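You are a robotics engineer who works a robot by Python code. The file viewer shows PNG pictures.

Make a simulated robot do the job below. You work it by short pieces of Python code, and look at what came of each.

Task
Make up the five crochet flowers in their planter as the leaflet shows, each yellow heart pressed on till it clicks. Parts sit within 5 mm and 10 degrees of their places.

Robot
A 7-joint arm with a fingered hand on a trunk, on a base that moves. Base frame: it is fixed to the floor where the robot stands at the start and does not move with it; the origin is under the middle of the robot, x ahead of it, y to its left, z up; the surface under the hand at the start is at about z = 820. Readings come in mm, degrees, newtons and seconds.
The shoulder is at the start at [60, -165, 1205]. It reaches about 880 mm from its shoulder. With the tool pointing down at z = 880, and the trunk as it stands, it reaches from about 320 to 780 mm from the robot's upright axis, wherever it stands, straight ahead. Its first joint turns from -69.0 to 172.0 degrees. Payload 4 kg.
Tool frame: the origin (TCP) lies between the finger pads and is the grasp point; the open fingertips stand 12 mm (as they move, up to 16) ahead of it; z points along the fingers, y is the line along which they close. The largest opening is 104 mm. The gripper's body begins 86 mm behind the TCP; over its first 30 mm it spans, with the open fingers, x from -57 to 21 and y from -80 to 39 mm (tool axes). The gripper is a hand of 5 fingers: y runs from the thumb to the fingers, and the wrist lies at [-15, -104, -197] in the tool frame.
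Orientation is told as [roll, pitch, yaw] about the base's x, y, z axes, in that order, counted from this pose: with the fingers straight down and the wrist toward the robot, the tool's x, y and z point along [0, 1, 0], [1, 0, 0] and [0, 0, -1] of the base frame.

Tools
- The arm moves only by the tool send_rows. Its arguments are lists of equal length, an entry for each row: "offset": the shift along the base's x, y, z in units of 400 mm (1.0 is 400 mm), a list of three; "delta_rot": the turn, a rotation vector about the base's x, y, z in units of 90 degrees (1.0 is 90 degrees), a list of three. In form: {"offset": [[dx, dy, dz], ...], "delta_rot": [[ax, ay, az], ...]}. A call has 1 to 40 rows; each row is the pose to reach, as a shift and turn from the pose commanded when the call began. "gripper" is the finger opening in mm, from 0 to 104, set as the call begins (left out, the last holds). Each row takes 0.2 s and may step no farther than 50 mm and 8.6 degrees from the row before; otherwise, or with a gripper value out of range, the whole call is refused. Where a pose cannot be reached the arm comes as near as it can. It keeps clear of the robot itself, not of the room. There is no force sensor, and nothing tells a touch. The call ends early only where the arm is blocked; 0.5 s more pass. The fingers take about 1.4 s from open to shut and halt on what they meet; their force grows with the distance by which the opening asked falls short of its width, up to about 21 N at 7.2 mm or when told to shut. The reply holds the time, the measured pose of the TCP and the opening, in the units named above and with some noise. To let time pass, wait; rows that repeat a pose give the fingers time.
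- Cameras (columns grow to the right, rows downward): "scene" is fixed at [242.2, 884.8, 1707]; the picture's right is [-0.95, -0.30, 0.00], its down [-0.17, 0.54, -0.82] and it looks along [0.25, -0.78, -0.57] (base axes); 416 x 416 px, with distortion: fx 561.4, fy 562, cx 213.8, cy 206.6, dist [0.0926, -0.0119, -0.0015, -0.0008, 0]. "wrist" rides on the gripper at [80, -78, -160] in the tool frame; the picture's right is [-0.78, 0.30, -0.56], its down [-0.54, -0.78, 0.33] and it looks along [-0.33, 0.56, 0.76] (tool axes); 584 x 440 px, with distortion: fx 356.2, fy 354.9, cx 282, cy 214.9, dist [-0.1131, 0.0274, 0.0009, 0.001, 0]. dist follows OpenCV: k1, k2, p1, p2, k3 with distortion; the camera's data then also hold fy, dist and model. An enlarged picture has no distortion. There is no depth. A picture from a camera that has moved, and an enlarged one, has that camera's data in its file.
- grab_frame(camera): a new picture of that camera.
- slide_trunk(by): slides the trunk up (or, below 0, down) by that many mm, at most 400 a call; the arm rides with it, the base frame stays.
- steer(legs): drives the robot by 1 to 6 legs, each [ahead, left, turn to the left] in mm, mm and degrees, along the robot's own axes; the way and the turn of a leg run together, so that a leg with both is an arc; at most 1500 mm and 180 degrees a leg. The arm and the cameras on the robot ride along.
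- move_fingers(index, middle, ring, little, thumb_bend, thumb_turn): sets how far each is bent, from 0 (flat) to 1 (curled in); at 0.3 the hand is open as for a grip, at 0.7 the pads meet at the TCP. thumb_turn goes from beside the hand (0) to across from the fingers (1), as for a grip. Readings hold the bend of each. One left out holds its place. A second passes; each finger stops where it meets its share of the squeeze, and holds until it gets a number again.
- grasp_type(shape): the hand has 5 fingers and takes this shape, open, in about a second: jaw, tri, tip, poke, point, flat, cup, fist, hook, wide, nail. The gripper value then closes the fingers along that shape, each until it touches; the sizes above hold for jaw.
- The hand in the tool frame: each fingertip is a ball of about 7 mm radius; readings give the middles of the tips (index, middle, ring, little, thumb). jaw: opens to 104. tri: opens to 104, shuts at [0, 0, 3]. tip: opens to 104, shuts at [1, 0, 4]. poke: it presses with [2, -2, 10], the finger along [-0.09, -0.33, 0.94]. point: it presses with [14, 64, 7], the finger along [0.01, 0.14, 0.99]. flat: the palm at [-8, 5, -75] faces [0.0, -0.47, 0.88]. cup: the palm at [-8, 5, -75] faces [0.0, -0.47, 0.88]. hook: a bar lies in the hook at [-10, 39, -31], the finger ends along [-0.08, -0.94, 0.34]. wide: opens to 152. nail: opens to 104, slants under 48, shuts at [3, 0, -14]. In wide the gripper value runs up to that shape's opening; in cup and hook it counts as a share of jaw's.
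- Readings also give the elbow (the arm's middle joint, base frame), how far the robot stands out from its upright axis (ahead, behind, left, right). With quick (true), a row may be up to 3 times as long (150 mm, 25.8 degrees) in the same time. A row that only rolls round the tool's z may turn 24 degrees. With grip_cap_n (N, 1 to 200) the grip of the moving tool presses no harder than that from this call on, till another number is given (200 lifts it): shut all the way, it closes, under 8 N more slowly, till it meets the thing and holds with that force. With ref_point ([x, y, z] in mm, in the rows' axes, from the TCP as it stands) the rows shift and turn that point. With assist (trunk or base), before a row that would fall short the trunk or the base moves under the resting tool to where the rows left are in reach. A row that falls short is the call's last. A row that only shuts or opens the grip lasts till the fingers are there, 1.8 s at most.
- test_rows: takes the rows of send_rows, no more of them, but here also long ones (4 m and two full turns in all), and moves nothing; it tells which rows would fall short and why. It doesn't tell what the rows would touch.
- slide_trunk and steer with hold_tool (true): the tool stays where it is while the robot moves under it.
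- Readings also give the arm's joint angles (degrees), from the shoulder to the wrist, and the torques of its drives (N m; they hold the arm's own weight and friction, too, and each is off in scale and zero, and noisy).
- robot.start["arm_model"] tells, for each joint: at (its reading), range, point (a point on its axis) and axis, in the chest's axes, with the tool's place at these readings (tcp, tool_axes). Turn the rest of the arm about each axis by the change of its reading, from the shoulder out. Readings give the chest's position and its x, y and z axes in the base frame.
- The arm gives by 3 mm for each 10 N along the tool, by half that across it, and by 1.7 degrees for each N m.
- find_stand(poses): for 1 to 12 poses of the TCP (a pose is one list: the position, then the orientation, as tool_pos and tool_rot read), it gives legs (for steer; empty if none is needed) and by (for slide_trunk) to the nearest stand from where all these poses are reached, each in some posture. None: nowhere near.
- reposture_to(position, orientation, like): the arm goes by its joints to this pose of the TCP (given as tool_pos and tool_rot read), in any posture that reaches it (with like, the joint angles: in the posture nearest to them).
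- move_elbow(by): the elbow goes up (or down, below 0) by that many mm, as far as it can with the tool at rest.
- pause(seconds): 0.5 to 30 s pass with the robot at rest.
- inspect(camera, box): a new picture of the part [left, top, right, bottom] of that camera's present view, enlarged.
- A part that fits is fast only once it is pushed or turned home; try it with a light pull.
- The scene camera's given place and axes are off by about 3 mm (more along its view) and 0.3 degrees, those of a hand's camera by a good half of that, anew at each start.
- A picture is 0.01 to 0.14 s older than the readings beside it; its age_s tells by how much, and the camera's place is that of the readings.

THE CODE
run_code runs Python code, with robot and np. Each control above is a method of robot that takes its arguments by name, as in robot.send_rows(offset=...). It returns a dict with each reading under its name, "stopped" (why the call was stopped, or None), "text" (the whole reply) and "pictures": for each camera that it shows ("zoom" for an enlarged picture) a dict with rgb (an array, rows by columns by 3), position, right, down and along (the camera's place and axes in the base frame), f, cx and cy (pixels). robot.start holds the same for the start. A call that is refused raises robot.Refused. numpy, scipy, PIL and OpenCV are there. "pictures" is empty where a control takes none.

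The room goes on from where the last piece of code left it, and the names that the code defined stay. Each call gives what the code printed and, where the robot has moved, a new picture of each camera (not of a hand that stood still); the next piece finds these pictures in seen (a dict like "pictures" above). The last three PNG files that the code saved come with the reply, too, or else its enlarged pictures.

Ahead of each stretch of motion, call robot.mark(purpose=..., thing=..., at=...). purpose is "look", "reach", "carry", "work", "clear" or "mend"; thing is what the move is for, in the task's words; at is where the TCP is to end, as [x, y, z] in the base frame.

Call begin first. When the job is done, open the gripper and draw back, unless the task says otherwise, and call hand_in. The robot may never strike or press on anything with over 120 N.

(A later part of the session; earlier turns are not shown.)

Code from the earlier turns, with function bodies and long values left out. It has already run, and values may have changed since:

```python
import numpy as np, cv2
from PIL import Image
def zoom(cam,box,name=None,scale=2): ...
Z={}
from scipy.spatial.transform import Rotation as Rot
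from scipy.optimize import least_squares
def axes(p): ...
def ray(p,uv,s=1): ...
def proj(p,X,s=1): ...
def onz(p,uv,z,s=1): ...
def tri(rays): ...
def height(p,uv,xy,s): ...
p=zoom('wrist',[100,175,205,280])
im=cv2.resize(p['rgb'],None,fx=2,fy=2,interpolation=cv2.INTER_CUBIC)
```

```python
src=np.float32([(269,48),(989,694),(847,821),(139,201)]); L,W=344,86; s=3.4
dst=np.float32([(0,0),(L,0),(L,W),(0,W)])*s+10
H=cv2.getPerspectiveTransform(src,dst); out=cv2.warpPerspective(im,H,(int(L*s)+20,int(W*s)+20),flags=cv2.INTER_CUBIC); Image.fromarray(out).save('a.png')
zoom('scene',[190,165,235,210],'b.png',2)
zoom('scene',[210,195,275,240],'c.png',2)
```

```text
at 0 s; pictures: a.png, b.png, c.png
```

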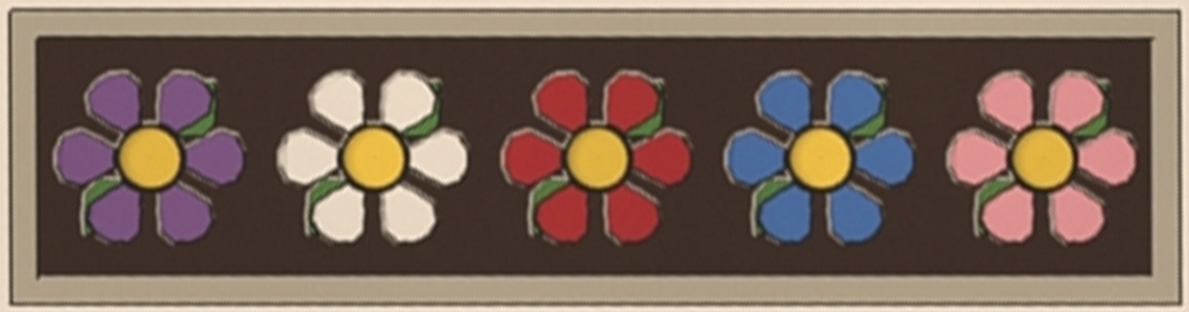

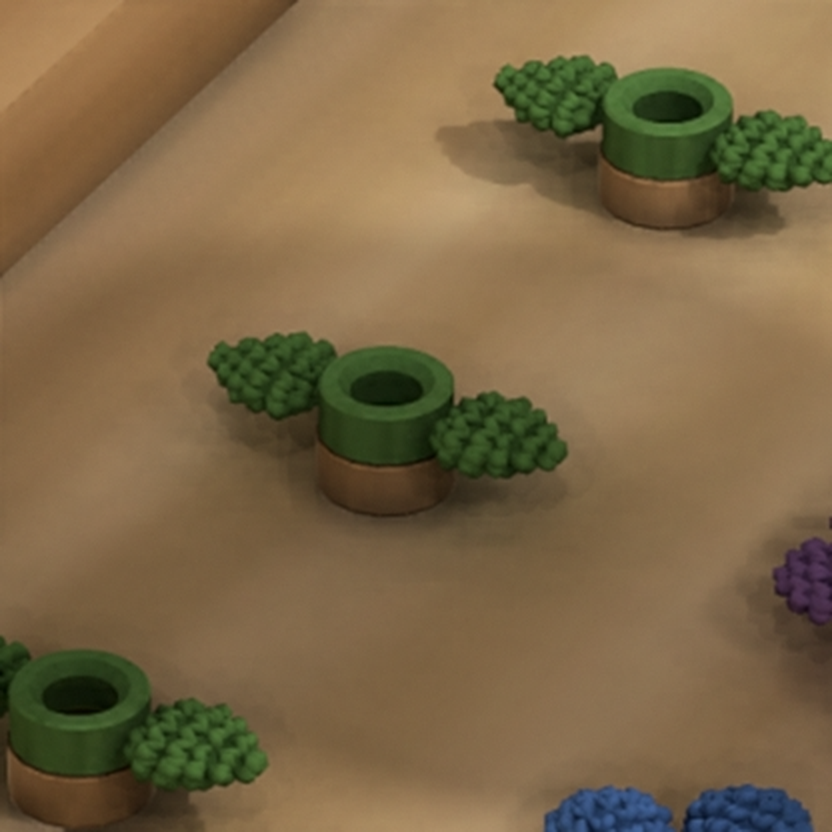

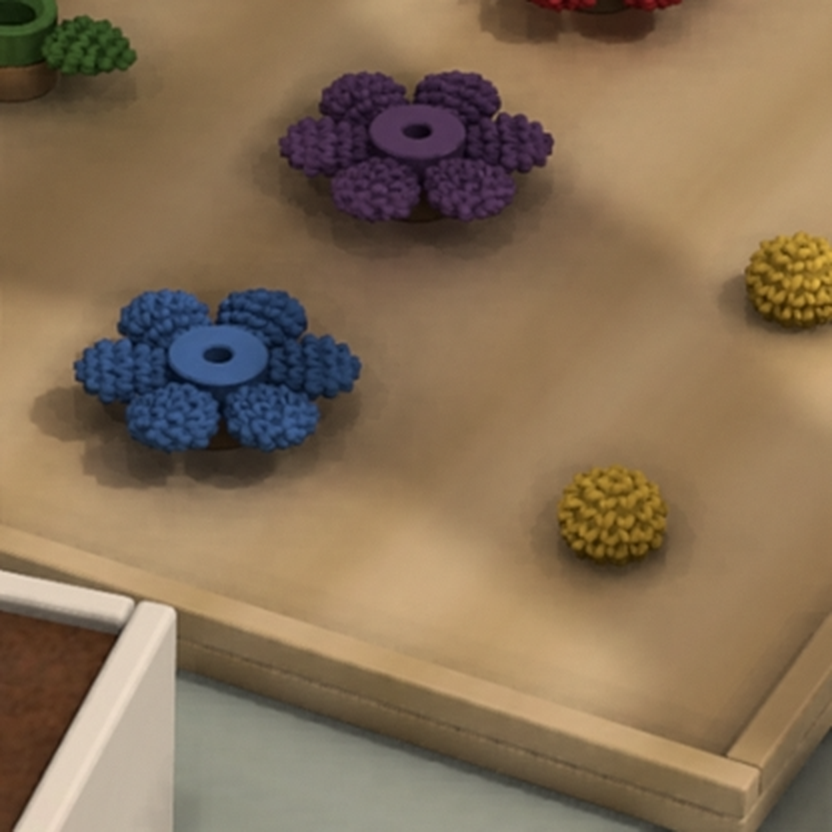

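```python
S0=robot.start['pictures']['scene']; W0=robot.start['pictures']['wrist']
# leaflet corners
print('leaflet br',tri([ray(S0,(341,497),2),ray(W0,(171,297))]))
print('leaflet tr',tri([ray(S0,(228,279),2),ray(W0,(344,147))]))
print('leaflet bl',onz(S0,(104,724),824,2))
print('table back edge',[onz(Z['s_stems'],uv,822,2.5) for uv in [(60,790),(720,250),(400,510)]])
print('table front edge',[onz(S0,uv,822,2) for uv in [(700,320),(350,810)]])
# leaf tips
for a,b in [((86,508),(265,550)),((238,358),(412,401)),((378,222),(546,258))]:
    A=onz(Z['s_parts1'],a,845,2.5);B=onz(Z['s_parts1'],b,845,2.5); d=A-B; print('leaf',A,B,np.linalg.norm(d),np.degrees(np.arctan2(d[1],d[0])))
for a,b in [((370,622),(570,620)),((515,464),(707,463)),((647,319),(831,318))]:
    A=onz(Z['s_parts1'],a,845,2.5);B=onz(Z['s_parts1'],b,845,2.5); d=A-B; print('petal',A,B,np.linalg.norm(d),np.degrees(np.arctan2(d[1],d[0])))
R0=np.array([[0,1,0],[1,0,0],[0,0,-1.]]).T
def Rof(rpy): return Rot.from_euler('xyz',rpy,degrees=True).as_matrix()@R0
def rpyof(R): return Rot.from_matrix(R@R0.T).as_euler('xyz',degrees=True)
for poses in ([[768,-315,985,0,0,-10],[699,-687,945,0,0,-35],[699,-687,1050,0,0,-35],[593,158,940,0,0,0],[417,-642,835,0,0,-30],[603,-673,843,0,0,-60]],):
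    print(robot.find_stand(poses=poses))
```

```text
leaflet br (array([ 673.05, -127.52,  821.62]), [3.05, 3.05])
leaflet tr (array([ 816.3 , -161.69, 1084.5 ]), [2.71, 2.71])
leaflet bl [767.99 272.24 824.  ]
table back edge [array([ 858.3 , -370.67,  822.  ]), array([ 766.46, -823.28,  822.  ]), array([ 815.69, -584.27,  822.  ])]
table front edge [array([ 299.24, -707.29,  822.  ]), array([504.11, 291.65, 822.  ])]
leaf [ 701.69 -303.44  845.  ] [ 643.1  -298.53  845.  ] 58.79999191292863 -4.793755033523131
leaf [ 684.81 -397.29  845.  ] [ 625.13 -389.97  845.  ] 60.126027510009756 -6.99624974151442
leaf [ 667.44 -490.25  845.  ] [ 608.52 -484.99  845.  ] 59.152418160187345 -5.094450037154862
petal [ 602.14 -272.58  845.  ] [ 546.63 -291.18  845.  ] 58.54655213048033 18.525031025037904
petal [ 584.73 -365.56  845.  ] [ 528.84 -383.8   845.  ] 58.78646961372591 18.075191395518416
petal [ 567.59 -458.67  845.  ] [ 511.67 -476.98  845.  ] 58.84219126744989 18.123367757162637
{'stopped': None, 'text': 'legs: [[150.0, -150.0, 0.0]]\nby: 0.0', 'legs': [[150.0, -150.0, 0.0]], 'by': 0.0, 'pictures': {}}
at 0 s; pictures: scene, wrist
```

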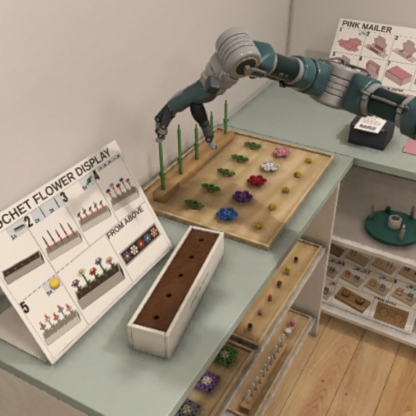

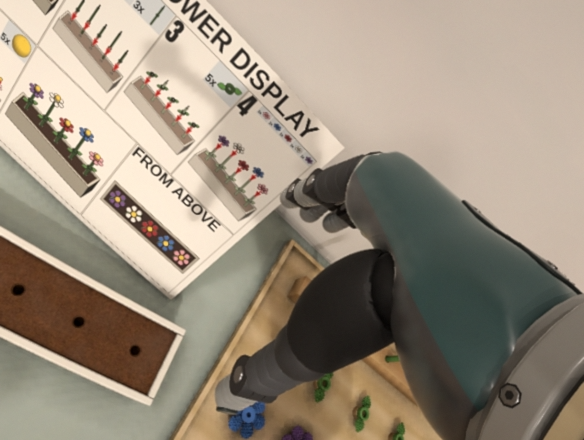

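```python
cmdP=np.array(robot.start['tool_pos'],float); cmdR=Rof([0,0,0])
def test(poses):
    off=[];dr=[]
    for P,R in poses:
        off.append(((np.array(P)-cmdP)/400).tolist()); dr.append((Rot.from_matrix(R@cmdR.T).as_rotvec(degrees=True)/90).tolist())
    return robot.test_rows(offset=off,delta_rot=dr)
for q in [[768,-315,985,0,0,-10],[751,-408,985,0,0,-20],[734,-502,945,0,0,-30],[716,-594,945,0,0,-30],[699,-687,945,0,0,-35],[699,-687,1050,0,0,-35],[593,158,940,0,0,0],[593,158,1050,0,0,0],[593,158,1050,0,0,-30],[593,158,1050,0,0,40],[417,-642,835,0,0,-30],[603,-673,843,0,0,-60],[603,-673,843,0,0,-95],[672,-301,843,0,0,85],[593,158,1000,0,0,49]]:
    r=test([(q[:3],Rof(q[3:]))]); print(q,r['text'])
```

```text
[768, -315, 985, 0, 0, -10] every row is in reach
fingertips at the last pose, as now bent (base frame): [[824.0, -317.0, 983.0], [822.0, -334.0, 982.0], [820.0, -351.0, 986.0], [815.0, -365.0, 1005.0], [708.0, -303.0, 984.0]]
[751, -408, 985, 0, 0, -20] every row is in reach
fingertips at the last pose, as now bent (base frame): [[806.0, -420.0, 983.0], [801.0, -437.0, 982.0], [795.0, -453.0, 986.0], [788.0, -466.0, 1005.0], [694.0, -386.0, 984.0]]
[734, -502, 945, 0, 0, -30] every row is in reach
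fingertips at the last pose, as now bent (base frame): [[786.0, -524.0, 943.0], [778.0, -539.0, 942.0], [769.0, -554.0, 946.0], [760.0, -566.0, 965.0], [681.0, -471.0, 944.0]]
[716, -594, 945, 0, 0, -30] would fall short: row 1 (row 1: joint 7 at its end (1 is at the shoulder); short by 38.0 mm and 2.0 degrees; no clear posture reaches the last pose from here; it does with the base 100.0 mm ahead and 0.0 to the left; it does with the tool turned by [-15.0, -26.0, 0.0] degrees about the base axes; with assist the robot looks for a place from which the rows are in reach)
fingertips at the last pose, as now bent (base frame): [[768.0, -616.0, 943.0], [760.0, -631.0, 942.0], [751.0, -646.0, 946.0], [742.0, -658.0, 965.0], [663.0, -563.0, 944.0]]
[699, -687, 945, 0, 0, -35] would fall short: row 1 (row 1: joint 7 at its end (1 is at the shoulder); short by 104.0 mm and 5.0 degrees; no clear posture reaches the last pose from here; it does with the base 200.0 mm ahead and 0.0 to the left; with assist the robot looks for a place from which the rows are in reach)
fingertips at the last pose, as now bent (base frame): [[748.0, -714.0, 943.0], [739.0, -728.0, 942.0], [730.0, -742.0, 946.0], [719.0, -753.0, 965.0], [649.0, -651.0, 944.0]]
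[699, -687, 1050, 0, 0, -35] would fall short: row 1 (row 1: joint 7 at its end (1 is at the shoulder); short by 106.0 mm and 6.0 degrees; no clear posture reaches the last pose from here; it does with the base 200.0 mm ahead and 0.0 to the left; with assist the robot looks for a place from which the rows are in reach)
fingertips at the last pose, as now bent (base frame): [[748.0, -714.0, 1048.0], [739.0, -728.0, 1047.0], [730.0, -742.0, 1051.0], [719.0, -753.0, 1070.0], [649.0, -651.0, 1049.0]]
[593, 158, 940, 0, 0, 0] every row is in reach
fingertips at the last pose, as now bent (base frame): [[649.0, 166.0, 938.0], [650.0, 149.0, 937.0], [650.0, 132.0, 941.0], [648.0, 117.0, 960.0], [532.0, 160.0, 939.0]]
[593, 158, 1050, 0, 0, 0] every row is in reach
fingertips at the last pose, as now bent (base frame): [[649.0, 166.0, 1048.0], [650.0, 149.0, 1047.0], [650.0, 132.0, 1051.0], [648.0, 117.0, 1070.0], [532.0, 160.0, 1049.0]]
[593, 158, 1050, 0, 0, -30] every row is in reach
fingertips at the last pose, as now bent (base frame): [[645.0, 136.0, 1048.0], [637.0, 121.0, 1047.0], [628.0, 106.0, 1051.0], [619.0, 94.0, 1070.0], [540.0, 189.0, 1049.0]]
[593, 158, 1050, 0, 0, 40] every row is in reach
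fingertips at the last pose, as now bent (base frame): [[632.0, 202.0, 1048.0], [644.0, 189.0, 1047.0], [654.0, 176.0, 1051.0], [663.0, 163.0, 1070.0], [546.0, 122.0, 1049.0]]
[417, -642, 835, 0, 0, -30] every row is in reach
fingertips at the last pose, as now bent (base frame): [[469.0, -664.0, 833.0], [461.0, -679.0, 832.0], [452.0, -694.0, 836.0], [443.0, -706.0, 855.0], [364.0, -611.0, 834.0]]
[603, -673, 843, 0, 0, -60] every row is in reach
fingertips at the last pose, as now bent (base frame): [[636.0, -718.0, 841.0], [621.0, -728.0, 840.0], [607.0, -736.0, 844.0], [593.0, -742.0, 863.0], [572.0, -620.0, 842.0]]
[603, -673, 843, 0, 0, -95] would fall short: row 1 (row 1: joint 4 at its end (1 is at the shoulder); short by 35.0 mm and 5.0 degrees; no clear posture reaches the last pose from here; it does with the base 100.0 mm ahead and 0.0 to the left; with assist the robot looks for a place from which the rows are in reach)
fingertips at the last pose, as now bent (base frame): [[602.0, -730.0, 841.0], [585.0, -729.0, 840.0], [568.0, -728.0, 844.0], [554.0, -724.0, 863.0], [606.0, -612.0, 842.0]]
[672, -301, 843, 0, 0, 85] would fall short: row 1 (row 1: joint 7 at its end (1 is at the shoulder); short by 230.0 mm and 55.0 degrees; the last pose is in reach with the trunk moved by -150.0 mm; with assist the robot looks for a place from which the rows are in reach)
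fingertips at the last pose, as now bent (base frame): [[669.0, -241.0, 841.0], [686.0, -241.0, 840.0], [703.0, -243.0, 844.0], [718.0, -246.0, 863.0], [665.0, -358.0, 842.0]]
[593, 158, 1000, 0, 0, 49] every row is in reach
fingertips at the last pose, as now bent (base frame): [[625.0, 207.0, 998.0], [638.0, 197.0, 997.0], [651.0, 186.0, 1001.0], [661.0, 175.0, 1020.0], [553.0, 115.0, 999.0]]
at 0 s; pictures: scene, wrist
```

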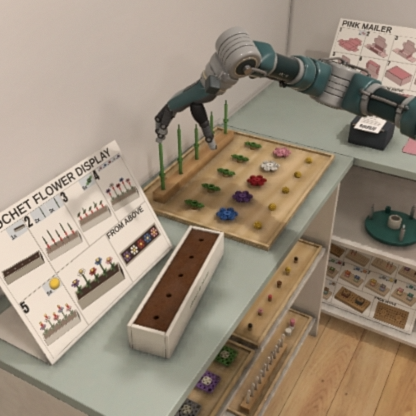

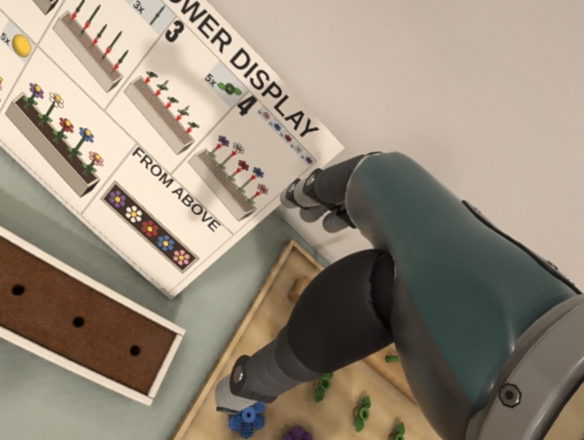

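```python
AM=robot.start['arm_model']; q0=np.array(AM['at']); PT=np.array(AM['point']); AX=np.array(AM['axis']); AX/=np.linalg.norm(AX,axis=1)[:,None]; RG=np.array(AM['range'])
T0=np.array(AM['tcp']); TR0=np.array(AM['tool_axes']).T
def fk(q,full=False):
    R=np.eye(3);t=np.zeros(3);pts=[]
    for i in range(7):
        pts.append(R@PT[i]+t)
        Ri=Rot.from_rotvec(AX[i]*np.radians(q[i]-q0[i])).as_matrix()
        t=t+R@(PT[i]-Ri@PT[i]); R=R@Ri
    if full: return R@T0+t,R@TR0,np.array(pts)
    return R@T0+t,R@TR0
def ik(P,R,qi,w=0.3):
    mid=RG.mean(1);half=(RG[:,1]-RG[:,0])/2
    def f(q):
        p,r=fk(q); return np.r_[p-P,Rot.from_matrix(r@R.T).as_rotvec(degrees=True)*3,w*((q-mid)/half)**3*3]
    s=least_squares(f,np.clip(qi,RG[:,0]+1,RG[:,1]-1),bounds=(RG[:,0],RG[:,1]),max_nfev=60)
    e=f(s.x); return s.x,np.linalg.norm(e[:6]),np.min(np.minimum(s.x-RG[:,0],RG[:,1]-s.x))
def Rt(yaw,tilt=0,pitch=0):
    # tilt: about tool y so that 'up' leans to the tool's +x side
    return Rof([0,0,yaw])@Rot.from_euler('x',pitch,degrees=True).as_matrix()@Rot.from_euler('y',tilt,degrees=True).as_matrix()
print(Rt(0,25).T@np.array([0,0,1.]))
tests={'s5':([699,-687,945],Rt(-25)),'s5u':([699,-687,1030],Rt(-25)),'s1':([768,-315,985],Rt(-10)),'h1':([593,158,945],Rt(10)),'h1u':([593,158,1060],Rt(10)),'h5':([587,-105,945],Rt(0)),
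'l1':([672,-301,843],Rt(82,25)),'l5':([603,-673,843],Rt(82,25)),'l5_60':([603,-673,843],Rt(62,25)),'lp1':([593,158,990],Rt(49,25)),'lp5':([587,-105,920],Rt(49,25)),
'l1-':([672,-301,843],Rt(-98,25)),'l5-':([603,-673,843],Rt(-98,25)),'lp1-':([593,158,990],Rt(-131,25)),'lp5-':([587,-105,920],Rt(-131,25)),
'b5':([504,-653,843],Rt(-11)),'he1':([487,-269,836],Rt(0)),'he5':([417,-642,836],Rt(-20))}
def evalstand(bx,by,bh,dz):
    Rb=Rot.from_euler('z',bh,degrees=True).as_matrix(); c=np.array([bx,by,1204+dz]); out=[]
    for n,(P,R) in tests.items():
        q,e,m=ik(Rb.T@(np.array(P)-c),Rb.T@R,q0)
        out.append(f'{n}:{"ok%d"%m if e<2 else "X%d"%e}')
    return ' '.join(out)
for st in [(0,0,0,0),(80,-170,-11,0),(80,-170,-11,-100),(60,-280,-11,0),(60,-280,-11,-100),(60,-280,-11,100),(40,-280,0,-100)]:
    print(st,evalstand(*st))
```

```text
[ 0.42  0.   -0.91]
(0, 0, 0, 0) s5:X58 s5u:X55 s1:ok16 h1:ok27 h1u:ok28 h5:ok34 l1:X73 l5:X163 l5_60:X144 lp1:X3 lp5:X51 l1-:ok33 l5-:ok35 lp1-:X42 lp5-:ok11 b5:X31 he1:ok19 he5:X6
(80, -170, -11, 0) s5:ok23 s5u:ok20 s1:ok43 h1:X37 h1u:X36 h5:ok29 l1:X40 l5:X85 l5_60:X173 lp1:ok1 lp5:X3 l1-:ok23 l5-:ok20 lp1-:X159 lp5-:X9 b5:ok27 he1:ok6 he5:ok20
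(80, -170, -11, -100) s5:ok19 s5u:ok14 s1:ok42 h1:X36 h1u:X37 h5:ok30 l1:X143 l5:X221 l5_60:X185 lp1:ok1 lp5:ok4 l1-:ok17 l5-:ok27 lp1-:X159 lp5-:X9 b5:ok19 he1:ok9 he5:ok22
(60, -280, -11, 0) s5:ok43 s5u:ok38 s1:ok26 h1:X112 h1u:X111 h5:ok11 l1:X127 l5:X178 l5_60:X147 lp1:X72 lp5:ok1 l1-:ok10 l5-:ok25 lp1-:X228 lp5-:X73 b5:ok24 he1:ok16 he5:ok10
(60, -280, -11, -100) s5:ok37 s5u:ok32 s1:ok26 h1:X111 h1u:X112 h5:ok12 l1:X128 l5:X193 l5_60:X156 lp1:X70 lp5:ok7 l1-:ok12 l5-:ok26 lp1-:X228 lp5-:X72 b5:ok26 he1:ok20 he5:ok9
(60, -280, -11, 100) s5:ok41 s5u:ok44 s1:ok24 h1:X115 h1u:X112 h5:ok10 l1:X54 l5:X70 l5_60:X40 lp1:X78 lp5:X9 l1-:ok4 l5-:ok19 lp1-:X229 lp5-:X78 b5:ok12 he1:ok3 he5:ok0
(40, -280, 0, -100) s5:ok36 s5u:ok32 s1:ok39 h1:X67 h1u:X70 h5:ok24 l1:X126 l5:X198 l5_60:X158 lp1:X30 lp5:ok10 l1-:ok18 l5-:ok24 lp1-:X190 lp5-:X37 b5:ok25 he1:ok17 he5:ok8
at 0 s; pictures: none, as the robot has not moved
```

```python
import time
def rodr(a,t):
    K=np.array([[0,-a[2],a[1]],[a[2],0,-a[0]],[-a[1],a[0],0]]); return np.eye(3)+np.sin(t)*K+(1-np.cos(t))*K@K
def fkj(q):
    R=np.eye(3);t=np.zeros(3);pts=[];axs=[]
    for i in range(7):
        pts.append(R@PT[i]+t);axs.append(R@AX[i])
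        Ri=rodr(AX[i],np.radians(q[i]-q0[i])); t=t+R@(PT[i]-Ri@PT[i]); R=R@Ri
    p=R@T0+t; pts=np.array(pts);axs=np.array(axs)
    J=np.vstack([np.cross(axs,p-pts).T*np.pi/180,axs.T*3])
    return p,R@TR0,J,pts
def ik(P,R,qi,w=1.0):
    mid=RG.mean(1);half=(RG[:,1]-RG[:,0])/2
    def f(q):
        p,r,J,_=fkj(q); return np.r_[p-P,Rot.from_matrix(r@R.T).as_rotvec(degrees=True)*3,w*((q-mid)/half)**3]
    def jac(q):
        p,r,J,_=fkj(q); return np.vstack([J,np.diag(w*3*((q-mid)/half)**2/half)])
    s=least_squares(f,np.clip(qi,RG[:,0]+1,RG[:,1]-1),jac=jac,bounds=(RG[:,0],RG[:,1]),max_nfev=40)
    e=f(s.x); return s.x,np.linalg.norm(e[:6]),np.min(np.minimum(s.x-RG[:,0],RG[:,1]-s.x))
def ikb(P,R,st,qi=None):
    Rb=Rot.from_euler('z',st[2],degrees=True).as_matrix(); c=np.array([st[0],st[1],1204+st[3]])
    return ik(Rb.T@(np.array(P)-c),Rb.T@R,q0 if qi is None else qi)
def scan(P,st,yaws,tilt=0):
    o=[]
    for y in yaws:
        q,e,m=ikb(P,Rt(y,tilt),st); o.append('%4d'%m if e<2 else '   .')
    return ''.join(o)
t=time.time()
yaws=list(range(-140,101,15))
for st in [(90,-90,-11,0),(100,-60,0,0),(100,-90,0,-100)]:
    print(st); print('            '+''.join('%4d'%y for y in yaws))
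    for n,P,tl in [('s5',[699,-687,960],0),('s1',[768,-315,985],0),('h1',[593,158,980],0),('h5',[587,-105,980],0),('l1',[672,-301,843],0),('l5',[603,-673,843],0),('l1t',[672,-301,843],25),('l5t',[603,-673,843],25),('h2t',[593,92,980],25),('h4t',[588,-40,980],25),('he1',[487,-269,836],0),('he5',[417,-642,836],0)]:
        print('%-12s'%n+scan(P,st,yaws,tl))
print(time.time()-t)
```

```text
(90, -90, -11, 0)
            -140-125-110 -95 -80 -65 -50 -35 -20  -5  10  25  40  55  70  85 100
s5             .   .   .   5  31  41  40  19   .   .   .   .   .   .   .   .   .
s1             .   .   .  16  22  26  35  43  39  35  14   .   .   .   .   .   .
h1             .   .   .   .   .   .   .   .   .   .   3   7  10  12   .   .   .
h5             6   8  10  14  13  13  19  20  33  30  29  30  30   3   .   .   .
l1             8  11  17  20  19  22  32  27  24  26  36  11   .   .   .   .   .
l5             .  28  33  39  35  33  34  36   9   .   .   .   .   .   .   .   .
l1t           11  12  19  23  24  15  10  11  23  42   4   .   .   .   .   .   .
l5t           27  31  26  20  19  27  49   7   .   .   .   .   .   .   .   .   .
h2t            .   .   .   .   .   0   5  10  17  23  27  29  29   1   .   .   .
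h4t            .   0   3   7  12  18  24  29  27  28  32  38  17   .   .   .   .
he1           17  15  18  18  20  14  20  15   7   5  10  18  15   0   .   .   .
he5           17  20  25  27  22  19  19  23  37   .  21  14   8   1   .   .   .
(100, -60, 0, 0)
            -140-125-110 -95 -80 -65 -50 -35 -20  -5  10  25  40  55  70  85 100
s5             .   .   .  28  41  45  37  15   .   .   .   .   .   .   .   .   .
s1             .   4  10  13  15  26  34  40  41  34  12   .   .   .   .   .   .
h1             .   .   .   .   .   .   1   5  10  15  20  24  28  30   5   .   .
h5            11  12  11  14  17  17  19  23  22  19  19  20  23   4   .   .   .
l1            10  11  13  19  18  24  28  22  20  24  34   9   .   .   .   .   .
l5            16  29  35  38  34  34  38  34   0   .   .   .   .   .   .   .   .
l1t           12  17  20  17  15  11   7  10  24  41   0   .   .   .   .   .   .
l5t           30  28  24  21  22  33  42   .   .   .   .   .   .   .   .   .   .
h2t            .   .   0   3   7  12  19  25  32  27  31  37  37   7   .   .   .
h4t            7  10  13  18  20  14  20  18  16  18  22  28  19   .   .   .   .
he1           17  14  11  17  16  14  12   7   1   2   7  13   9   .   .   .   .
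he5           20  26  35  33  26  20  17  23  38  36  33  24  15  10   1   .   .
(100, -90, 0, -100)
            -140-125-110 -95 -80 -65 -50 -35 -20  -5  10  25  40  55  70  85 100
s5             .   .  18  27  33  39  37  18   .   .   .   .   .   .   .   .   .
s1             .   .   4  11  14  21  20  34  36  34  15   .   .   .   .   .   .
h1             .   .   .   .   .   .   .   0   6  11  16  20  24  26   3   .   .
h5             5   6   9  12  14  14  20  22  25  23  22  23  25   6   .   .   .
l1             8  11  12  13  19  21  25  29  32  34  34  12   .   .   .   .   .
l5            11  16  21  27  35  35  39  34   9   .   .   9   0   .   .   .   .
l1t           11  10  15  16  16  21  19  22  32  39  15   .   .   .   .   .   .
l5t           16  24  27  25  29  39  52  11   .   .   .   .   .   .   .   .   .
h2t            .   .   .   0   4   9  15  22  29  35  36  40  38  13   .   .   .
h4t            0   5  10  14  15  24  23  21  19  20  23  29  26   5   .   .   .
he1           15  14  14  14  14   9   4   1   .   .   0   3   8   .   .   .   .
he5            6  14  24  28  26  25  25  28  24   .  18  19  19  14   8   2   0
9.10040831565857
at 0 s; pictures: none, as the robot has not moved
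```

```python
for p in [W0,Z['w_pl'],Z['w_parts'],Z['lf']]: print(p['position'],p['right'].round(4).tolist(),p['along'].round(4).tolist(),p['f'],p['cx'],p['cy'])
r=robot.inspect(camera='wrist',box=[0,0,100,100]); print(r['text']); print(r.keys())
keys=[('s5',[699,-687,945],-50),('s5u',[699,-687,1030],-50),('s1',[768,-315,985],-20),('h1',[593,158,950],10),('h1u',[593,158,1060],10),('h1l',[593,158,950],44),('h5l',[587,-105,950],44),('h5lu',[587,-105,1040],44),('l1',[672,-301,843],-100),('l5',[603,-673,843],-100),('b1',[574,-281,843],-11),('b5',[504,-653,843],-11),('he1',[487,-269,836],-30),('he5',[417,-642,836],-30)]
for st in [(90,-60,0,0),(90,-60,-5,0),(90,-60,0,-60),(90,-40,-5,-60),(80,-70,0,0),(80,-70,5,0),(70,-80,5,-50),(90,-60,0,50)]:
    print(st,' '.join('%s:%s'%(n,'%d'%m if e<2 else 'X') for n,P,y in keys for q,e,m in [ikb(P,Rt(y),st)]))
```

```text
[ 538.9  -27.8 1301.4] [0.2973, -0.7766, 0.5555] [0.5549, -0.333, -0.7624] 356.2 282.0 214.9
[ 538.9  -27.8 1301.4] [0.2973, -0.7766, 0.5555] [0.5549, -0.333, -0.7624] 710.5 670.4 -10.4
[ 538.9  -27.8 1301.4] [0.2973, -0.7766, 0.5555] [0.5549, -0.333, -0.7624] 894.3 216.9 -197.1
[ 538.9  -27.8 1301.4] [0.2973, -0.7766, 0.5555] [0.5549, -0.333, -0.7624] 1447.6 832.3 168.4
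3.70 times; it has an f, cx and cy of its own
dict_keys(['stopped', 'text', '3.70 times; it has an f, cx and cy of its own', 'pictures'])
(90, -60, 0, 0) s5:36 s5u:32 s1:37 h1:19 h1u:20 h1l:28 h5l:23 h5lu:18 l1:14 l5:39 b1:13 b5:X he1:6 he5:28
(90, -60, -5, 0) s5:35 s5u:31 s1:42 h1:14 h1u:15 h1l:22 h5l:22 h5lu:17 l1:15 l5:40 b1:14 b5:X he1:7 he5:29
(90, -60, 0, -60) s5:33 s5u:29 s1:40 h1:20 h1u:21 h1l:29 h5l:19 h5lu:16 l1:17 l5:32 b1:19 b5:X he1:4 he5:33
(90, -40, -5, -60) s5:27 s5u:21 s1:41 h1:18 h1u:19 h1l:26 h5l:15 h5lu:12 l1:14 l5:36 b1:22 b5:X he1:7 he5:37
(80, -70, 0, 0) s5:38 s5u:34 s1:38 h1:18 h1u:19 h1l:26 h5l:23 h5lu:18 l1:14 l5:39 b1:13 b5:X he1:7 he5:26
(80, -70, 5, 0) s5:38 s5u:34 s1:38 h1:24 h1u:24 h1l:32 h5l:22 h5lu:19 l1:18 l5:38 b1:12 b5:X he1:6 he5:26
(70, -80, 5, -50) s5:37 s5u:32 s1:40 h1:22 h1u:23 h1l:31 h5l:21 h5lu:18 l1:18 l5:33 b1:20 b5:X he1:6 he5:32
(90, -60, 0, 50) s5:38 s5u:35 s1:36 h1:19 h1u:20 h1l:28 h5l:24 h5lu:20 l1:16 l5:42 b1:6 b5:X he1:0 he5:14
at 0 s; pictures: 039_zoom.png
```

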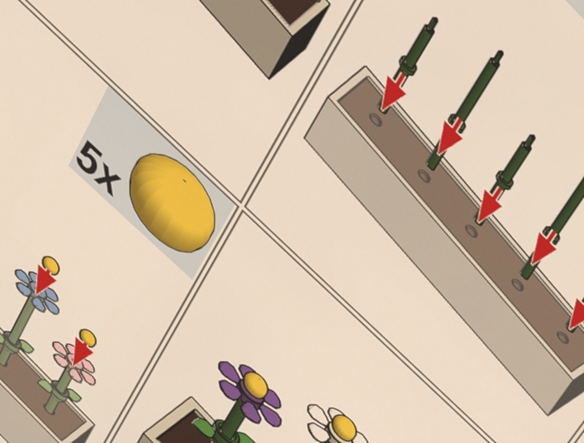

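```python
CUR={'scene':S0,'wrist':W0}
def refresh(cam='wrist'):
    r=robot.grab_frame(camera=cam); CUR[cam]=r['pictures'][cam]; return r
def look(cam,X,zf=6.0):
    p=CUR[cam]; h,w=p['rgb'].shape[:2]; u,v=proj(p,X)
    bw,bh=w/zf,h/zf
    l=int(np.clip(round(u-bw/2),0,w-np.ceil(bw))); t=int(np.clip(round(v-bh/2),0,h-np.ceil(bh)))
    z=robot.inspect(camera=cam,box=[l,t,l+int(np.ceil(bw)),t+int(np.ceil(bh))])['pictures']['zoom']; z['cam']=cam
    return z
def crop(p,X,half=50,s=3,uv=None):
    # returns a virtual picture (own f,cx,cy) cropped round X and scaled by s
    u,v=proj(p,X) if uv is None else uv; l=int(round(u))-half; t=int(round(v))-half
    M=np.array([[s,0,(-l+0.5)*s-0.5],[0,s,(-t+0.5)*s-0.5]],float)
    n=int(2*half*s)
    q=dict(p); q['rgb']=cv2.warpAffine(p['rgb'],M,(n,n),flags=cv2.INTER_CUBIC); q['f']=p['f']*s; q['cx']=(p['cx']-l+0.5)*s-0.5; q['cy']=(p['cy']-t+0.5)*s-0.5
    if 'fy' in p: q['fy']=p['fy']*s
    return q
def sheet(ps,name,cols=4,gain=1.0):
    ims=[p['rgb'] if isinstance(p,dict) else p for p in ps]; h=max(i.shape[0] for i in ims); w=max(i.shape[1] for i in ims)
    cols=min(cols,len(ims)); rows=(len(ims)+cols-1)//cols; out=np.zeros((rows*h,cols*w,3),np.uint8)
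    for k,i in enumerate(ims): out[(k//cols)*h:(k//cols)*h+i.shape[0],(k%cols)*w:(k%cols)*w+i.shape[1]]=np.clip(i*float(gain),0,255)
    Image.fromarray(out).save(name)
PTS={}
for i,x in enumerate([[592.75,157.65,885.5],[591.53,91.54,885.5],[589.84,26.11,885.5],[588.31,-39.47,885.5],[587,-105.62,885.5]]): PTS['h%d'%(i+1)]=np.array(x)
for i,x in enumerate([[672.74,-301.36],[654.84,-392.82],[637.54,-485.37],[620.31,-579.21],[603.1,-672.78]]): PTS['l%d'%(i+1)]=np.array(x+[849.])
for i,x in enumerate([[574.02,-281.25],[556.71,-374.1],[539.49,-467.28],[521.99,-559.89],[504.5,-652.66]]): PTS['b%d'%(i+1)]=np.array(x+[849.])
for i,x in enumerate([[486.95,-269.21],[469.46,-362.4],[452.04,-455.5],[434.64,-548.39],[417.2,-641.94]]): PTS['e%d'%(i+1)]=np.array(x+[836.])
for i,x in enumerate([[768.4,-314.9,1019.8],[751,-407.9,1019.8],[734,-501.6,980],[716.6,-594.1,980],[699.3,-686.7,980]]): PTS['s%d'%(i+1)]=np.array(x)
SC={n:look('scene',X) for n,X in PTS.items()}
WV=[{n:look('wrist',PTS[n]) for n in ['h3','h4','h5','b1','b2','l2','l3','l4']}]
sheet([crop(SC[n],PTS[n],40,3) for n in PTS],'a.png',5,1.3)
sheet([crop(p,PTS[n],60,2.5) for n,p in WV[0].items()],'b.png',4,1.3)
HS=[look('scene',[617,-108.5,1160],4)]
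sheet([cv2.resize(HS[0]['rgb'],None,fx=2,fy=2,interpolation=cv2.INTER_CUBIC)],'c.png')
```

```text
at 0 s; pictures: a.png, b.png, c.png
```

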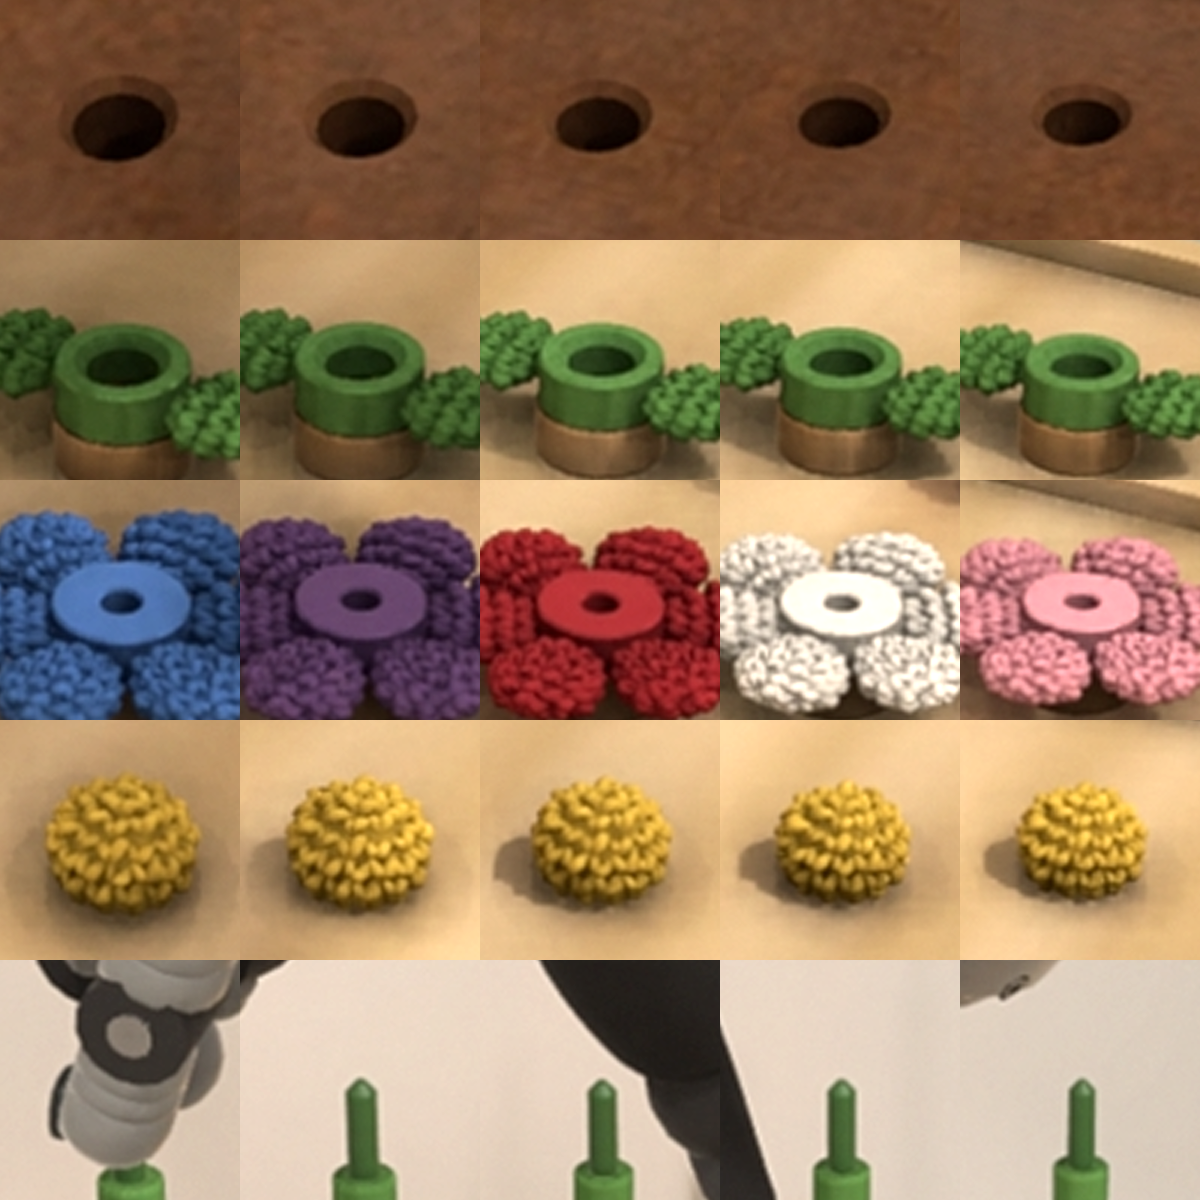

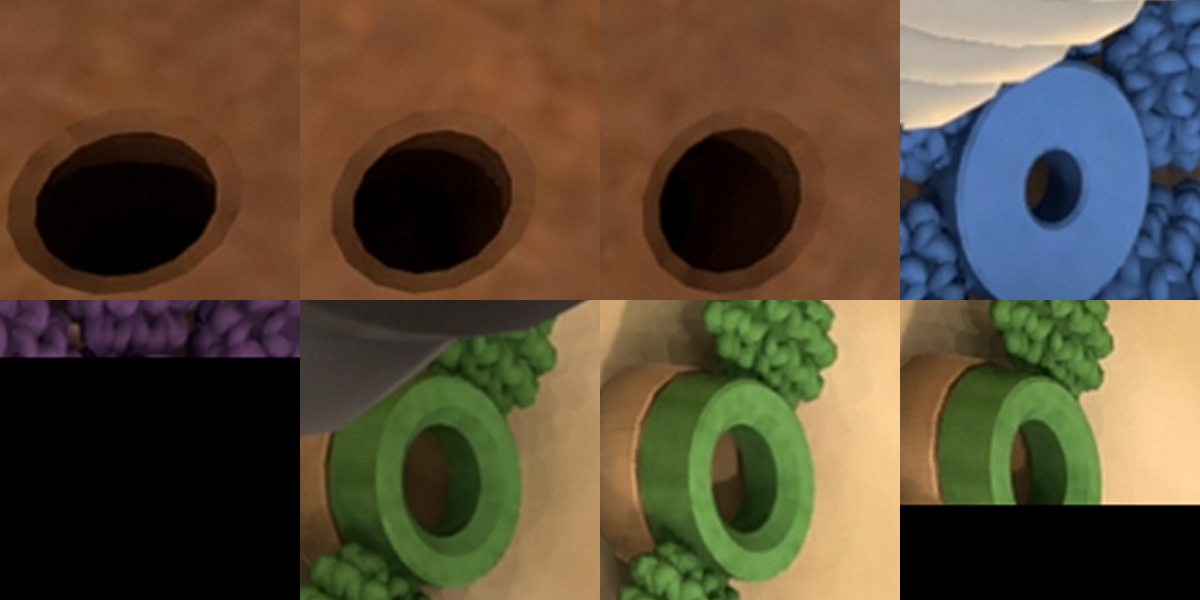

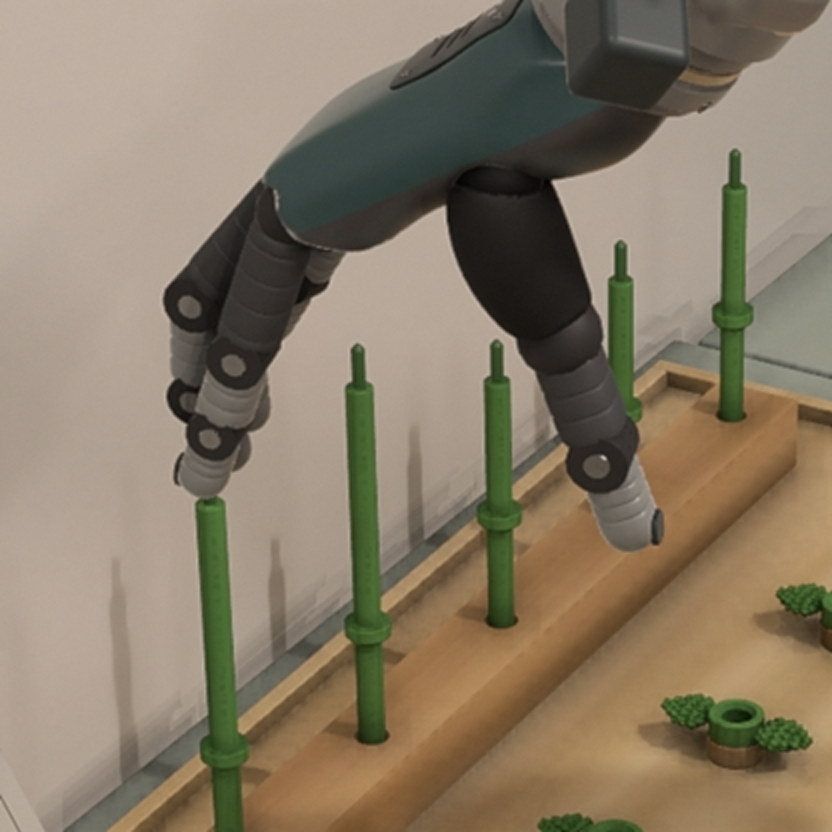

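```python
OBS=[]  # (name, cam, picture-id, camera dict, uv)
def cam_only(p): return {k:v for k,v in p.items() if k!='rgb'}
def addobs(n,q,uv,cam,pid=0,sig=0.3): OBS.append(dict(n=n,cam=cam,pid=pid,p=cam_only(q),uv=np.array(uv,float),sig=sig))
sc={'h1':(119.5,118),'h2':(121.5,118),'h3':(119.5,116),'h4':(120,115.5),'h5':(123.5,116),'l1':(123,123),'l2':(120.5,117.5),'l3':(122,116),'l4':(121.5,118),'l5':(122,123),'b1':(122,122),'b2':(121,120),'b3':(121,123),'b4':(122,122),'b5':(122,121),'s2':(121,117),'s3':(122,119),'s4':(122,118),'s5':(122,117)}
for n,uv in sc.items(): addobs(n,crop(SC[n],PTS[n],40,3),uv,'scene')
for n,uv in {'h3':(124,201),'h4':(133.5,200.5),'h5':(133.5,200.5),'b1':(153.5,188),'l2':(149.5,180.5),'l3':(152,179.5)}.items(): addobs(n,crop(WV[0][n],PTS[n],60,2.5),uv,'wrist',0)
robot.mark(purpose='reach',thing='short stem',at=[734,-502,947])
r=robot.steer(legs=[[80,-70,0]]); print(r['text'])
r=robot.grasp_type(shape='tri'); print(r['text']); LAST=r
```

```text
t: 1.6
tool_pos: [698.4, -179.3, 1139.8]
tool_rot: [0.1, 0.3, 0.0]
width: 103.8
shape: jaw
bend: [0.3, 0.3, 0.3, 0.3, 0.3, 0.97]
fingertips: [[6.6, 58.0, 2.0], [-11.5, 58.8, 4.6], [-28.0, 59.1, 0.1], [-44.1, 56.8, -19.2], [0.4, -59.0, 2.4]]
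joint angles: [87.6, 37.3, -63.2, 96.1, -120.2, 93.3, -129.5]
joint torques: [19.72, -0.03, 6.78, 0.54, -0.68, -0.49, -0.03]
elbow: [424.2, -429.4, 1199.3]
trunk travel left (down, up): [-700.0, 210.0]
robot x, y, heading: [84.1, -69.4, -0.0]
stands out: [694.0, 240.0, 240.0, 439.0]
chest position: [85.2, -72.9, 1206.6]
chest axes: [[1.0, 0.0, -0.0034], [0.0, 1.0, 0.0028], [0.0034, -0.0028, 1.0]]
t: 2.5
tool_pos: [697.9, -179.0, 1140.0]
tool_rot: [0.0, 0.2, 0.0]
width: 102.3
shape: tri
bend: [0.31, 0.3, 0.92, 0.92, 0.3, 0.97]
fingertips: [[8.2, 58.6, 3.2], [-9.0, 59.7, 3.9], [-25.5, -8.2, -49.5], [-36.8, -9.4, -56.1], [0.4, -59.9, 2.6]]
joint angles: [87.5, 37.4, -63.2, 96.3, -120.2, 93.3, -129.4]
joint torques: [19.31, 0.4, 6.72, 0.29, -0.64, -0.51, -0.05]
elbow: [424.2, -429.4, 1199.3]
trunk travel left (down, up): [-700.0, 210.0]
robot x, y, heading: [84.5, -69.7, -0.0]
stands out: [693.0, 240.0, 240.0, 438.0]
chest position: [85.0, -72.7, 1206.6]
chest axes: [[1.0, 0.0001, -0.003], [-0.0001, 1.0, 0.0024], [0.003, -0.0024, 1.0]]
at 3 s; pictures: scene, wrist
```

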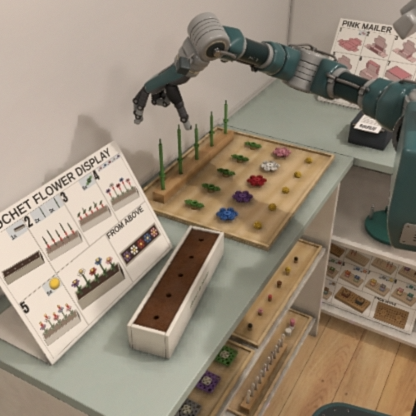

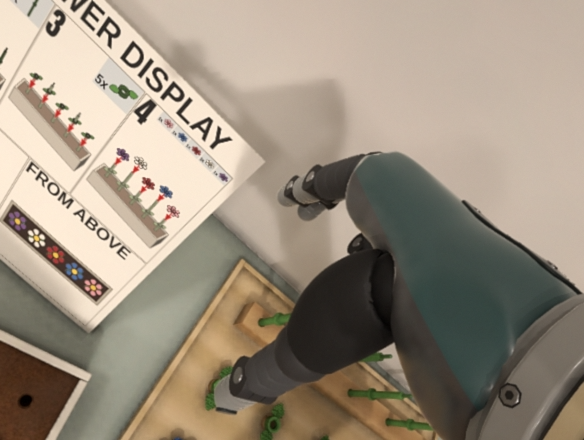

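```python
CUR['wrist']=seen['wrist']; CUR['scene']=seen['scene']
print(cam_only(CUR['wrist']))
names=['h5','l2','l3','s3','s4','s5']
for n in PTS: print(n,proj(CUR['wrist'],PTS[n]),end=';')
WV.append({n:look('wrist',PTS[n]) for n in names})
sheet([crop(p,PTS[n],75,2) for n,p in WV[1].items()],'a.png',3,1.3)
SC['s1']=look('scene',PTS['s1']); sheet([crop(SC['s1'],PTS['s1'],40,3)],'b.png')
zoom('wrist',[200,280,440,440],'c.png',2)
```

```text
{'position': array([ 619.3,  -99.4, 1300.7]), 'right': array([ 0.3 , -0.78,  0.56]), 'down': array([-0.78, -0.53, -0.33]), 'along': array([ 0.56, -0.33, -0.76]), 'f': 356.2, 'cx': 282.0, 'cy': 214.9, 'fy': 354.9, 'dist': array([-0.11,  0.03,  0.  ,  0.  ,  0.  ]), 'model': 'radial', 'age_s': 0.049}
h1 [-436.75  252.03];h2 [-235.7   293.28];h3 [-127.61  329.92];h4 [-46.08 364.47];h5 [ 26.16 396.11];l1 [220.85 384.38];l2 [273.03 421.88];l3 [320.46 454.1 ];l4 [363.13 482.09];l5 [400.86 506.5 ];b1 [174.11 463.02];b2 [236.14 499.98];b3 [291.31 531.08];b4 [339.56 557.91];b5 [382.44 581.77];e1 [125.48 545.21];e2 [195.27 580.88];e3 [256.93 611.11];e4 [311.36 637.86];e5 [360.43 663.08];s1 [335.26 303.32];s2 [391.27 353.04];s3 [412.3 393.8];s4 [452.09 427.42];s5 [486.83 456.61];
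at 3 s; pictures: a.png, b.png, c.png
```

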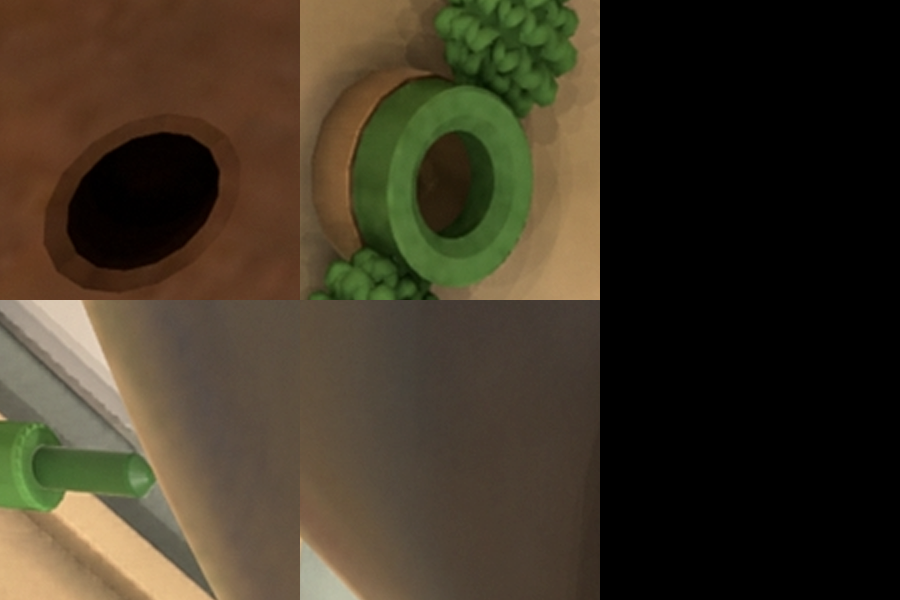

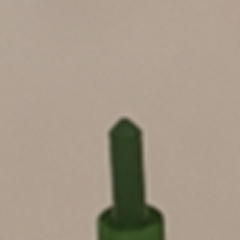

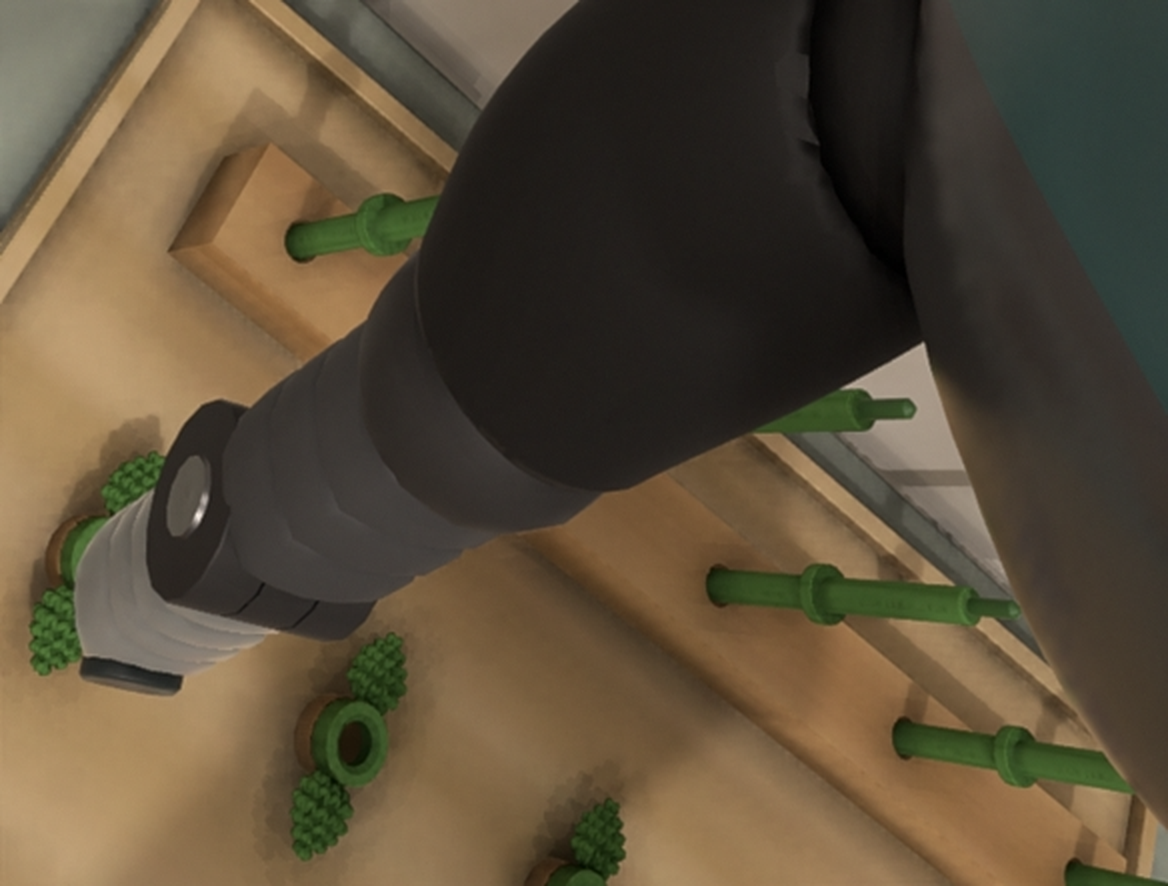

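```python
for n,uv in {'h5':(143,203),'l2':(161,186),'s3':(157,178)}.items(): addobs(n,crop(WV[1][n],PTS[n],75,2),uv,'wrist',1)
addobs('s1',crop(SC['s1'],PTS['s1'],40,3),(125,117),'scene')
from scipy.spatial.transform import Slerp
cmdP=np.array([698.1,-179.1,1140.0]); cmdR=Rof([0.0,0.22,0.0])
def plan(wps,rad=40,vmax=44,acc=14,wmax=8.0):
    # wps: list of (P,R[,speed limit on the way to it]); starts at the commanded pose
    Ps=[cmdP]+[np.array(w[0],float) for w in wps]; Rs=[cmdR]+[w[1] for w in wps]; vs=[w[2] if len(w)>2 else vmax for w in wps]
    n=len(wps); L=[max(np.linalg.norm(Ps[i+1]-Ps[i]),Rot.from_matrix(Rs[i+1]@Rs[i].T).magnitude()*57.3*vmax/wmax,1e-3) for i in range(n)]
    Lp=[max(np.linalg.norm(Ps[i+1]-Ps[i]),1e-3) for i in range(n)]
    rv=[Rot.from_matrix(Rs[i+1]@Rs[i].T).as_rotvec() for i in range(n)]
    rads=rad if isinstance(rad,(list,tuple)) else [rad]*(n-1)
    fr=[[0,0] for _ in range(n)]
    for i in range(n-1):
        fr[i][1]=min(rads[i]/Lp[i],0.5 if i>0 else 0.8); fr[i+1][0]=min(rads[i]/Lp[i+1],0.5 if i+1<n-1 else 0.8)
    def at(i,t): return Ps[i]+(Ps[i+1]-Ps[i])*t, Rot.from_rotvec(rv[i]*t).as_matrix()@Rs[i]
    pts=[]
    for i in range(n):
        for t in np.linspace(fr[i][0],1-fr[i][1],60,endpoint=(i==n-1)): pts.append(at(i,t)+(vs[i],))
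        if i<n-1:
            a,b=fr[i][1],fr[i+1][0]
            for u in np.linspace(0,1,40,endpoint=False):
                ta=-a*(1-u)**2; tb=b*u**2
                P=Ps[i+1]+(Ps[i+1]-Ps[i])*ta+(Ps[i+2]-Ps[i+1])*tb
                R=Rot.from_rotvec(rv[i]*ta+rv[i+1]*tb).as_matrix()@Rs[i+1]
                pts.append((P,R,vs[i]*(1-u)+vs[i+1]*u))
    P=np.array([p[0] for p in pts]); R=Rot.from_matrix(np.array([p[1] for p in pts])); vl=np.array([p[2] for p in pts],float)
    ds=np.maximum(np.maximum(np.linalg.norm(np.diff(P,axis=0),axis=1),(R[1:]*R[:-1].inv()).magnitude()*57.3*vmax/wmax),1e-6)
    v=vl.copy(); v[0]=min(v[0],acc/3); v[-1]=min(v[-1],acc/4)
    for i in range(1,len(v)): v[i]=min(v[i],np.sqrt(v[i-1]**2+2*acc*ds[i-1]))
    for i in range(len(v)-2,-1,-1): v[i]=min(v[i],np.sqrt(v[i+1]**2+2*acc*ds[i]))
    T=np.r_[0,np.cumsum(ds/((v[1:]+v[:-1])/2))]; N=max(1,int(np.ceil(T[-1]-1e-6))); tt=np.linspace(0,T[-1],N+1)[1:]
    Pr=np.stack([np.interp(tt,T,P[:,k]) for k in range(3)],1); Rr=Slerp(T,R)(np.clip(tt,0,T[-1])).as_matrix()
    return list(zip(Pr,Rr))
def rows_of(poses):
    return dict(offset=[((P-cmdP)/400).tolist() for P,R in poses],delta_rot=[(Rot.from_matrix(R@cmdR.T).as_rotvec(degrees=True)/90).tolist() for P,R in poses])
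LOG=[]
def send(poses,**kw):
    global cmdP,cmdR,LAST
    r=robot.send_rows(**rows_of(poses),**kw); LAST=r; LOG.append(r)
    cmdP,cmdR=poses[-1][0].copy(),poses[-1][1].copy()
    for c in ('wrist','scene'):
        if c in r['pictures']: CUR[c]=r['pictures'][c]
    dP=np.array(r['tool_pos'])-cmdP; dR=Rot.from_matrix(Rof(r['tool_rot'])@cmdR.T).as_rotvec(degrees=True)
    print('t',r['t'],'rows',len(poses),'stopped',r['stopped'],'pos',r['tool_pos'],'rot',r['tool_rot'],'err',dP,dR,'w',r['width'],'\n  q',r['joint angles'],'tq',r['joint torques'],'\n  tips',r['fingertips'])
    if r['stopped'] or np.linalg.norm(dP)>8: print(r['text']); raise RuntimeError('stopped or off')
    return r
def go(wps,rad=40,vmax=44,acc=14,wmax=8.0,check=True,**kw):
    poses=plan(wps,rad,vmax,acc,wmax)
    if check:
        t=robot.test_rows(**rows_of(poses))['text']
        if not t.startswith('every row'): print(t); raise RuntimeError('reach')
    return send(poses,**kw)
def grip(w,cap=None,n=1):
    kw=dict(gripper=w)
    if cap is not None: kw['grip_cap_n']=cap
    return send([(cmdP.copy(),cmdR.copy())]*n,**kw)
robot.mark(purpose='reach',thing='short stem',at=[734,-502,947])
r=go([([730,-470,1075],Rt(-20)),([733,-502,1005],Rt(-22))],rad=60,gripper=40)
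print(r['pictures'].keys())
```

```text
t 5.9 rows 11 stopped None pos [733.1, -498.9, 1007.7] rot [0.2, 0.1, -21.8] err [0.1 3.1 2.7] [0.22 0.02 0.2 ] w 40.5 
  q [72.7, 61.5, -63.4, 77.7, -122.4, 68.9, -142.3] tq [17.18, 4.43, 7.07, 1.55, -0.38, -0.6, -0.08] 
  tips [[8.5, 26.8, 3.8], [-8.1, 26.8, 4.5], [-24.8, -7.4, -54.2], [-36.5, -7.5, -61.8], [0.4, -28.3, 2.6]]
dict_keys([])
at 6 s; pictures: scene, wrist
```

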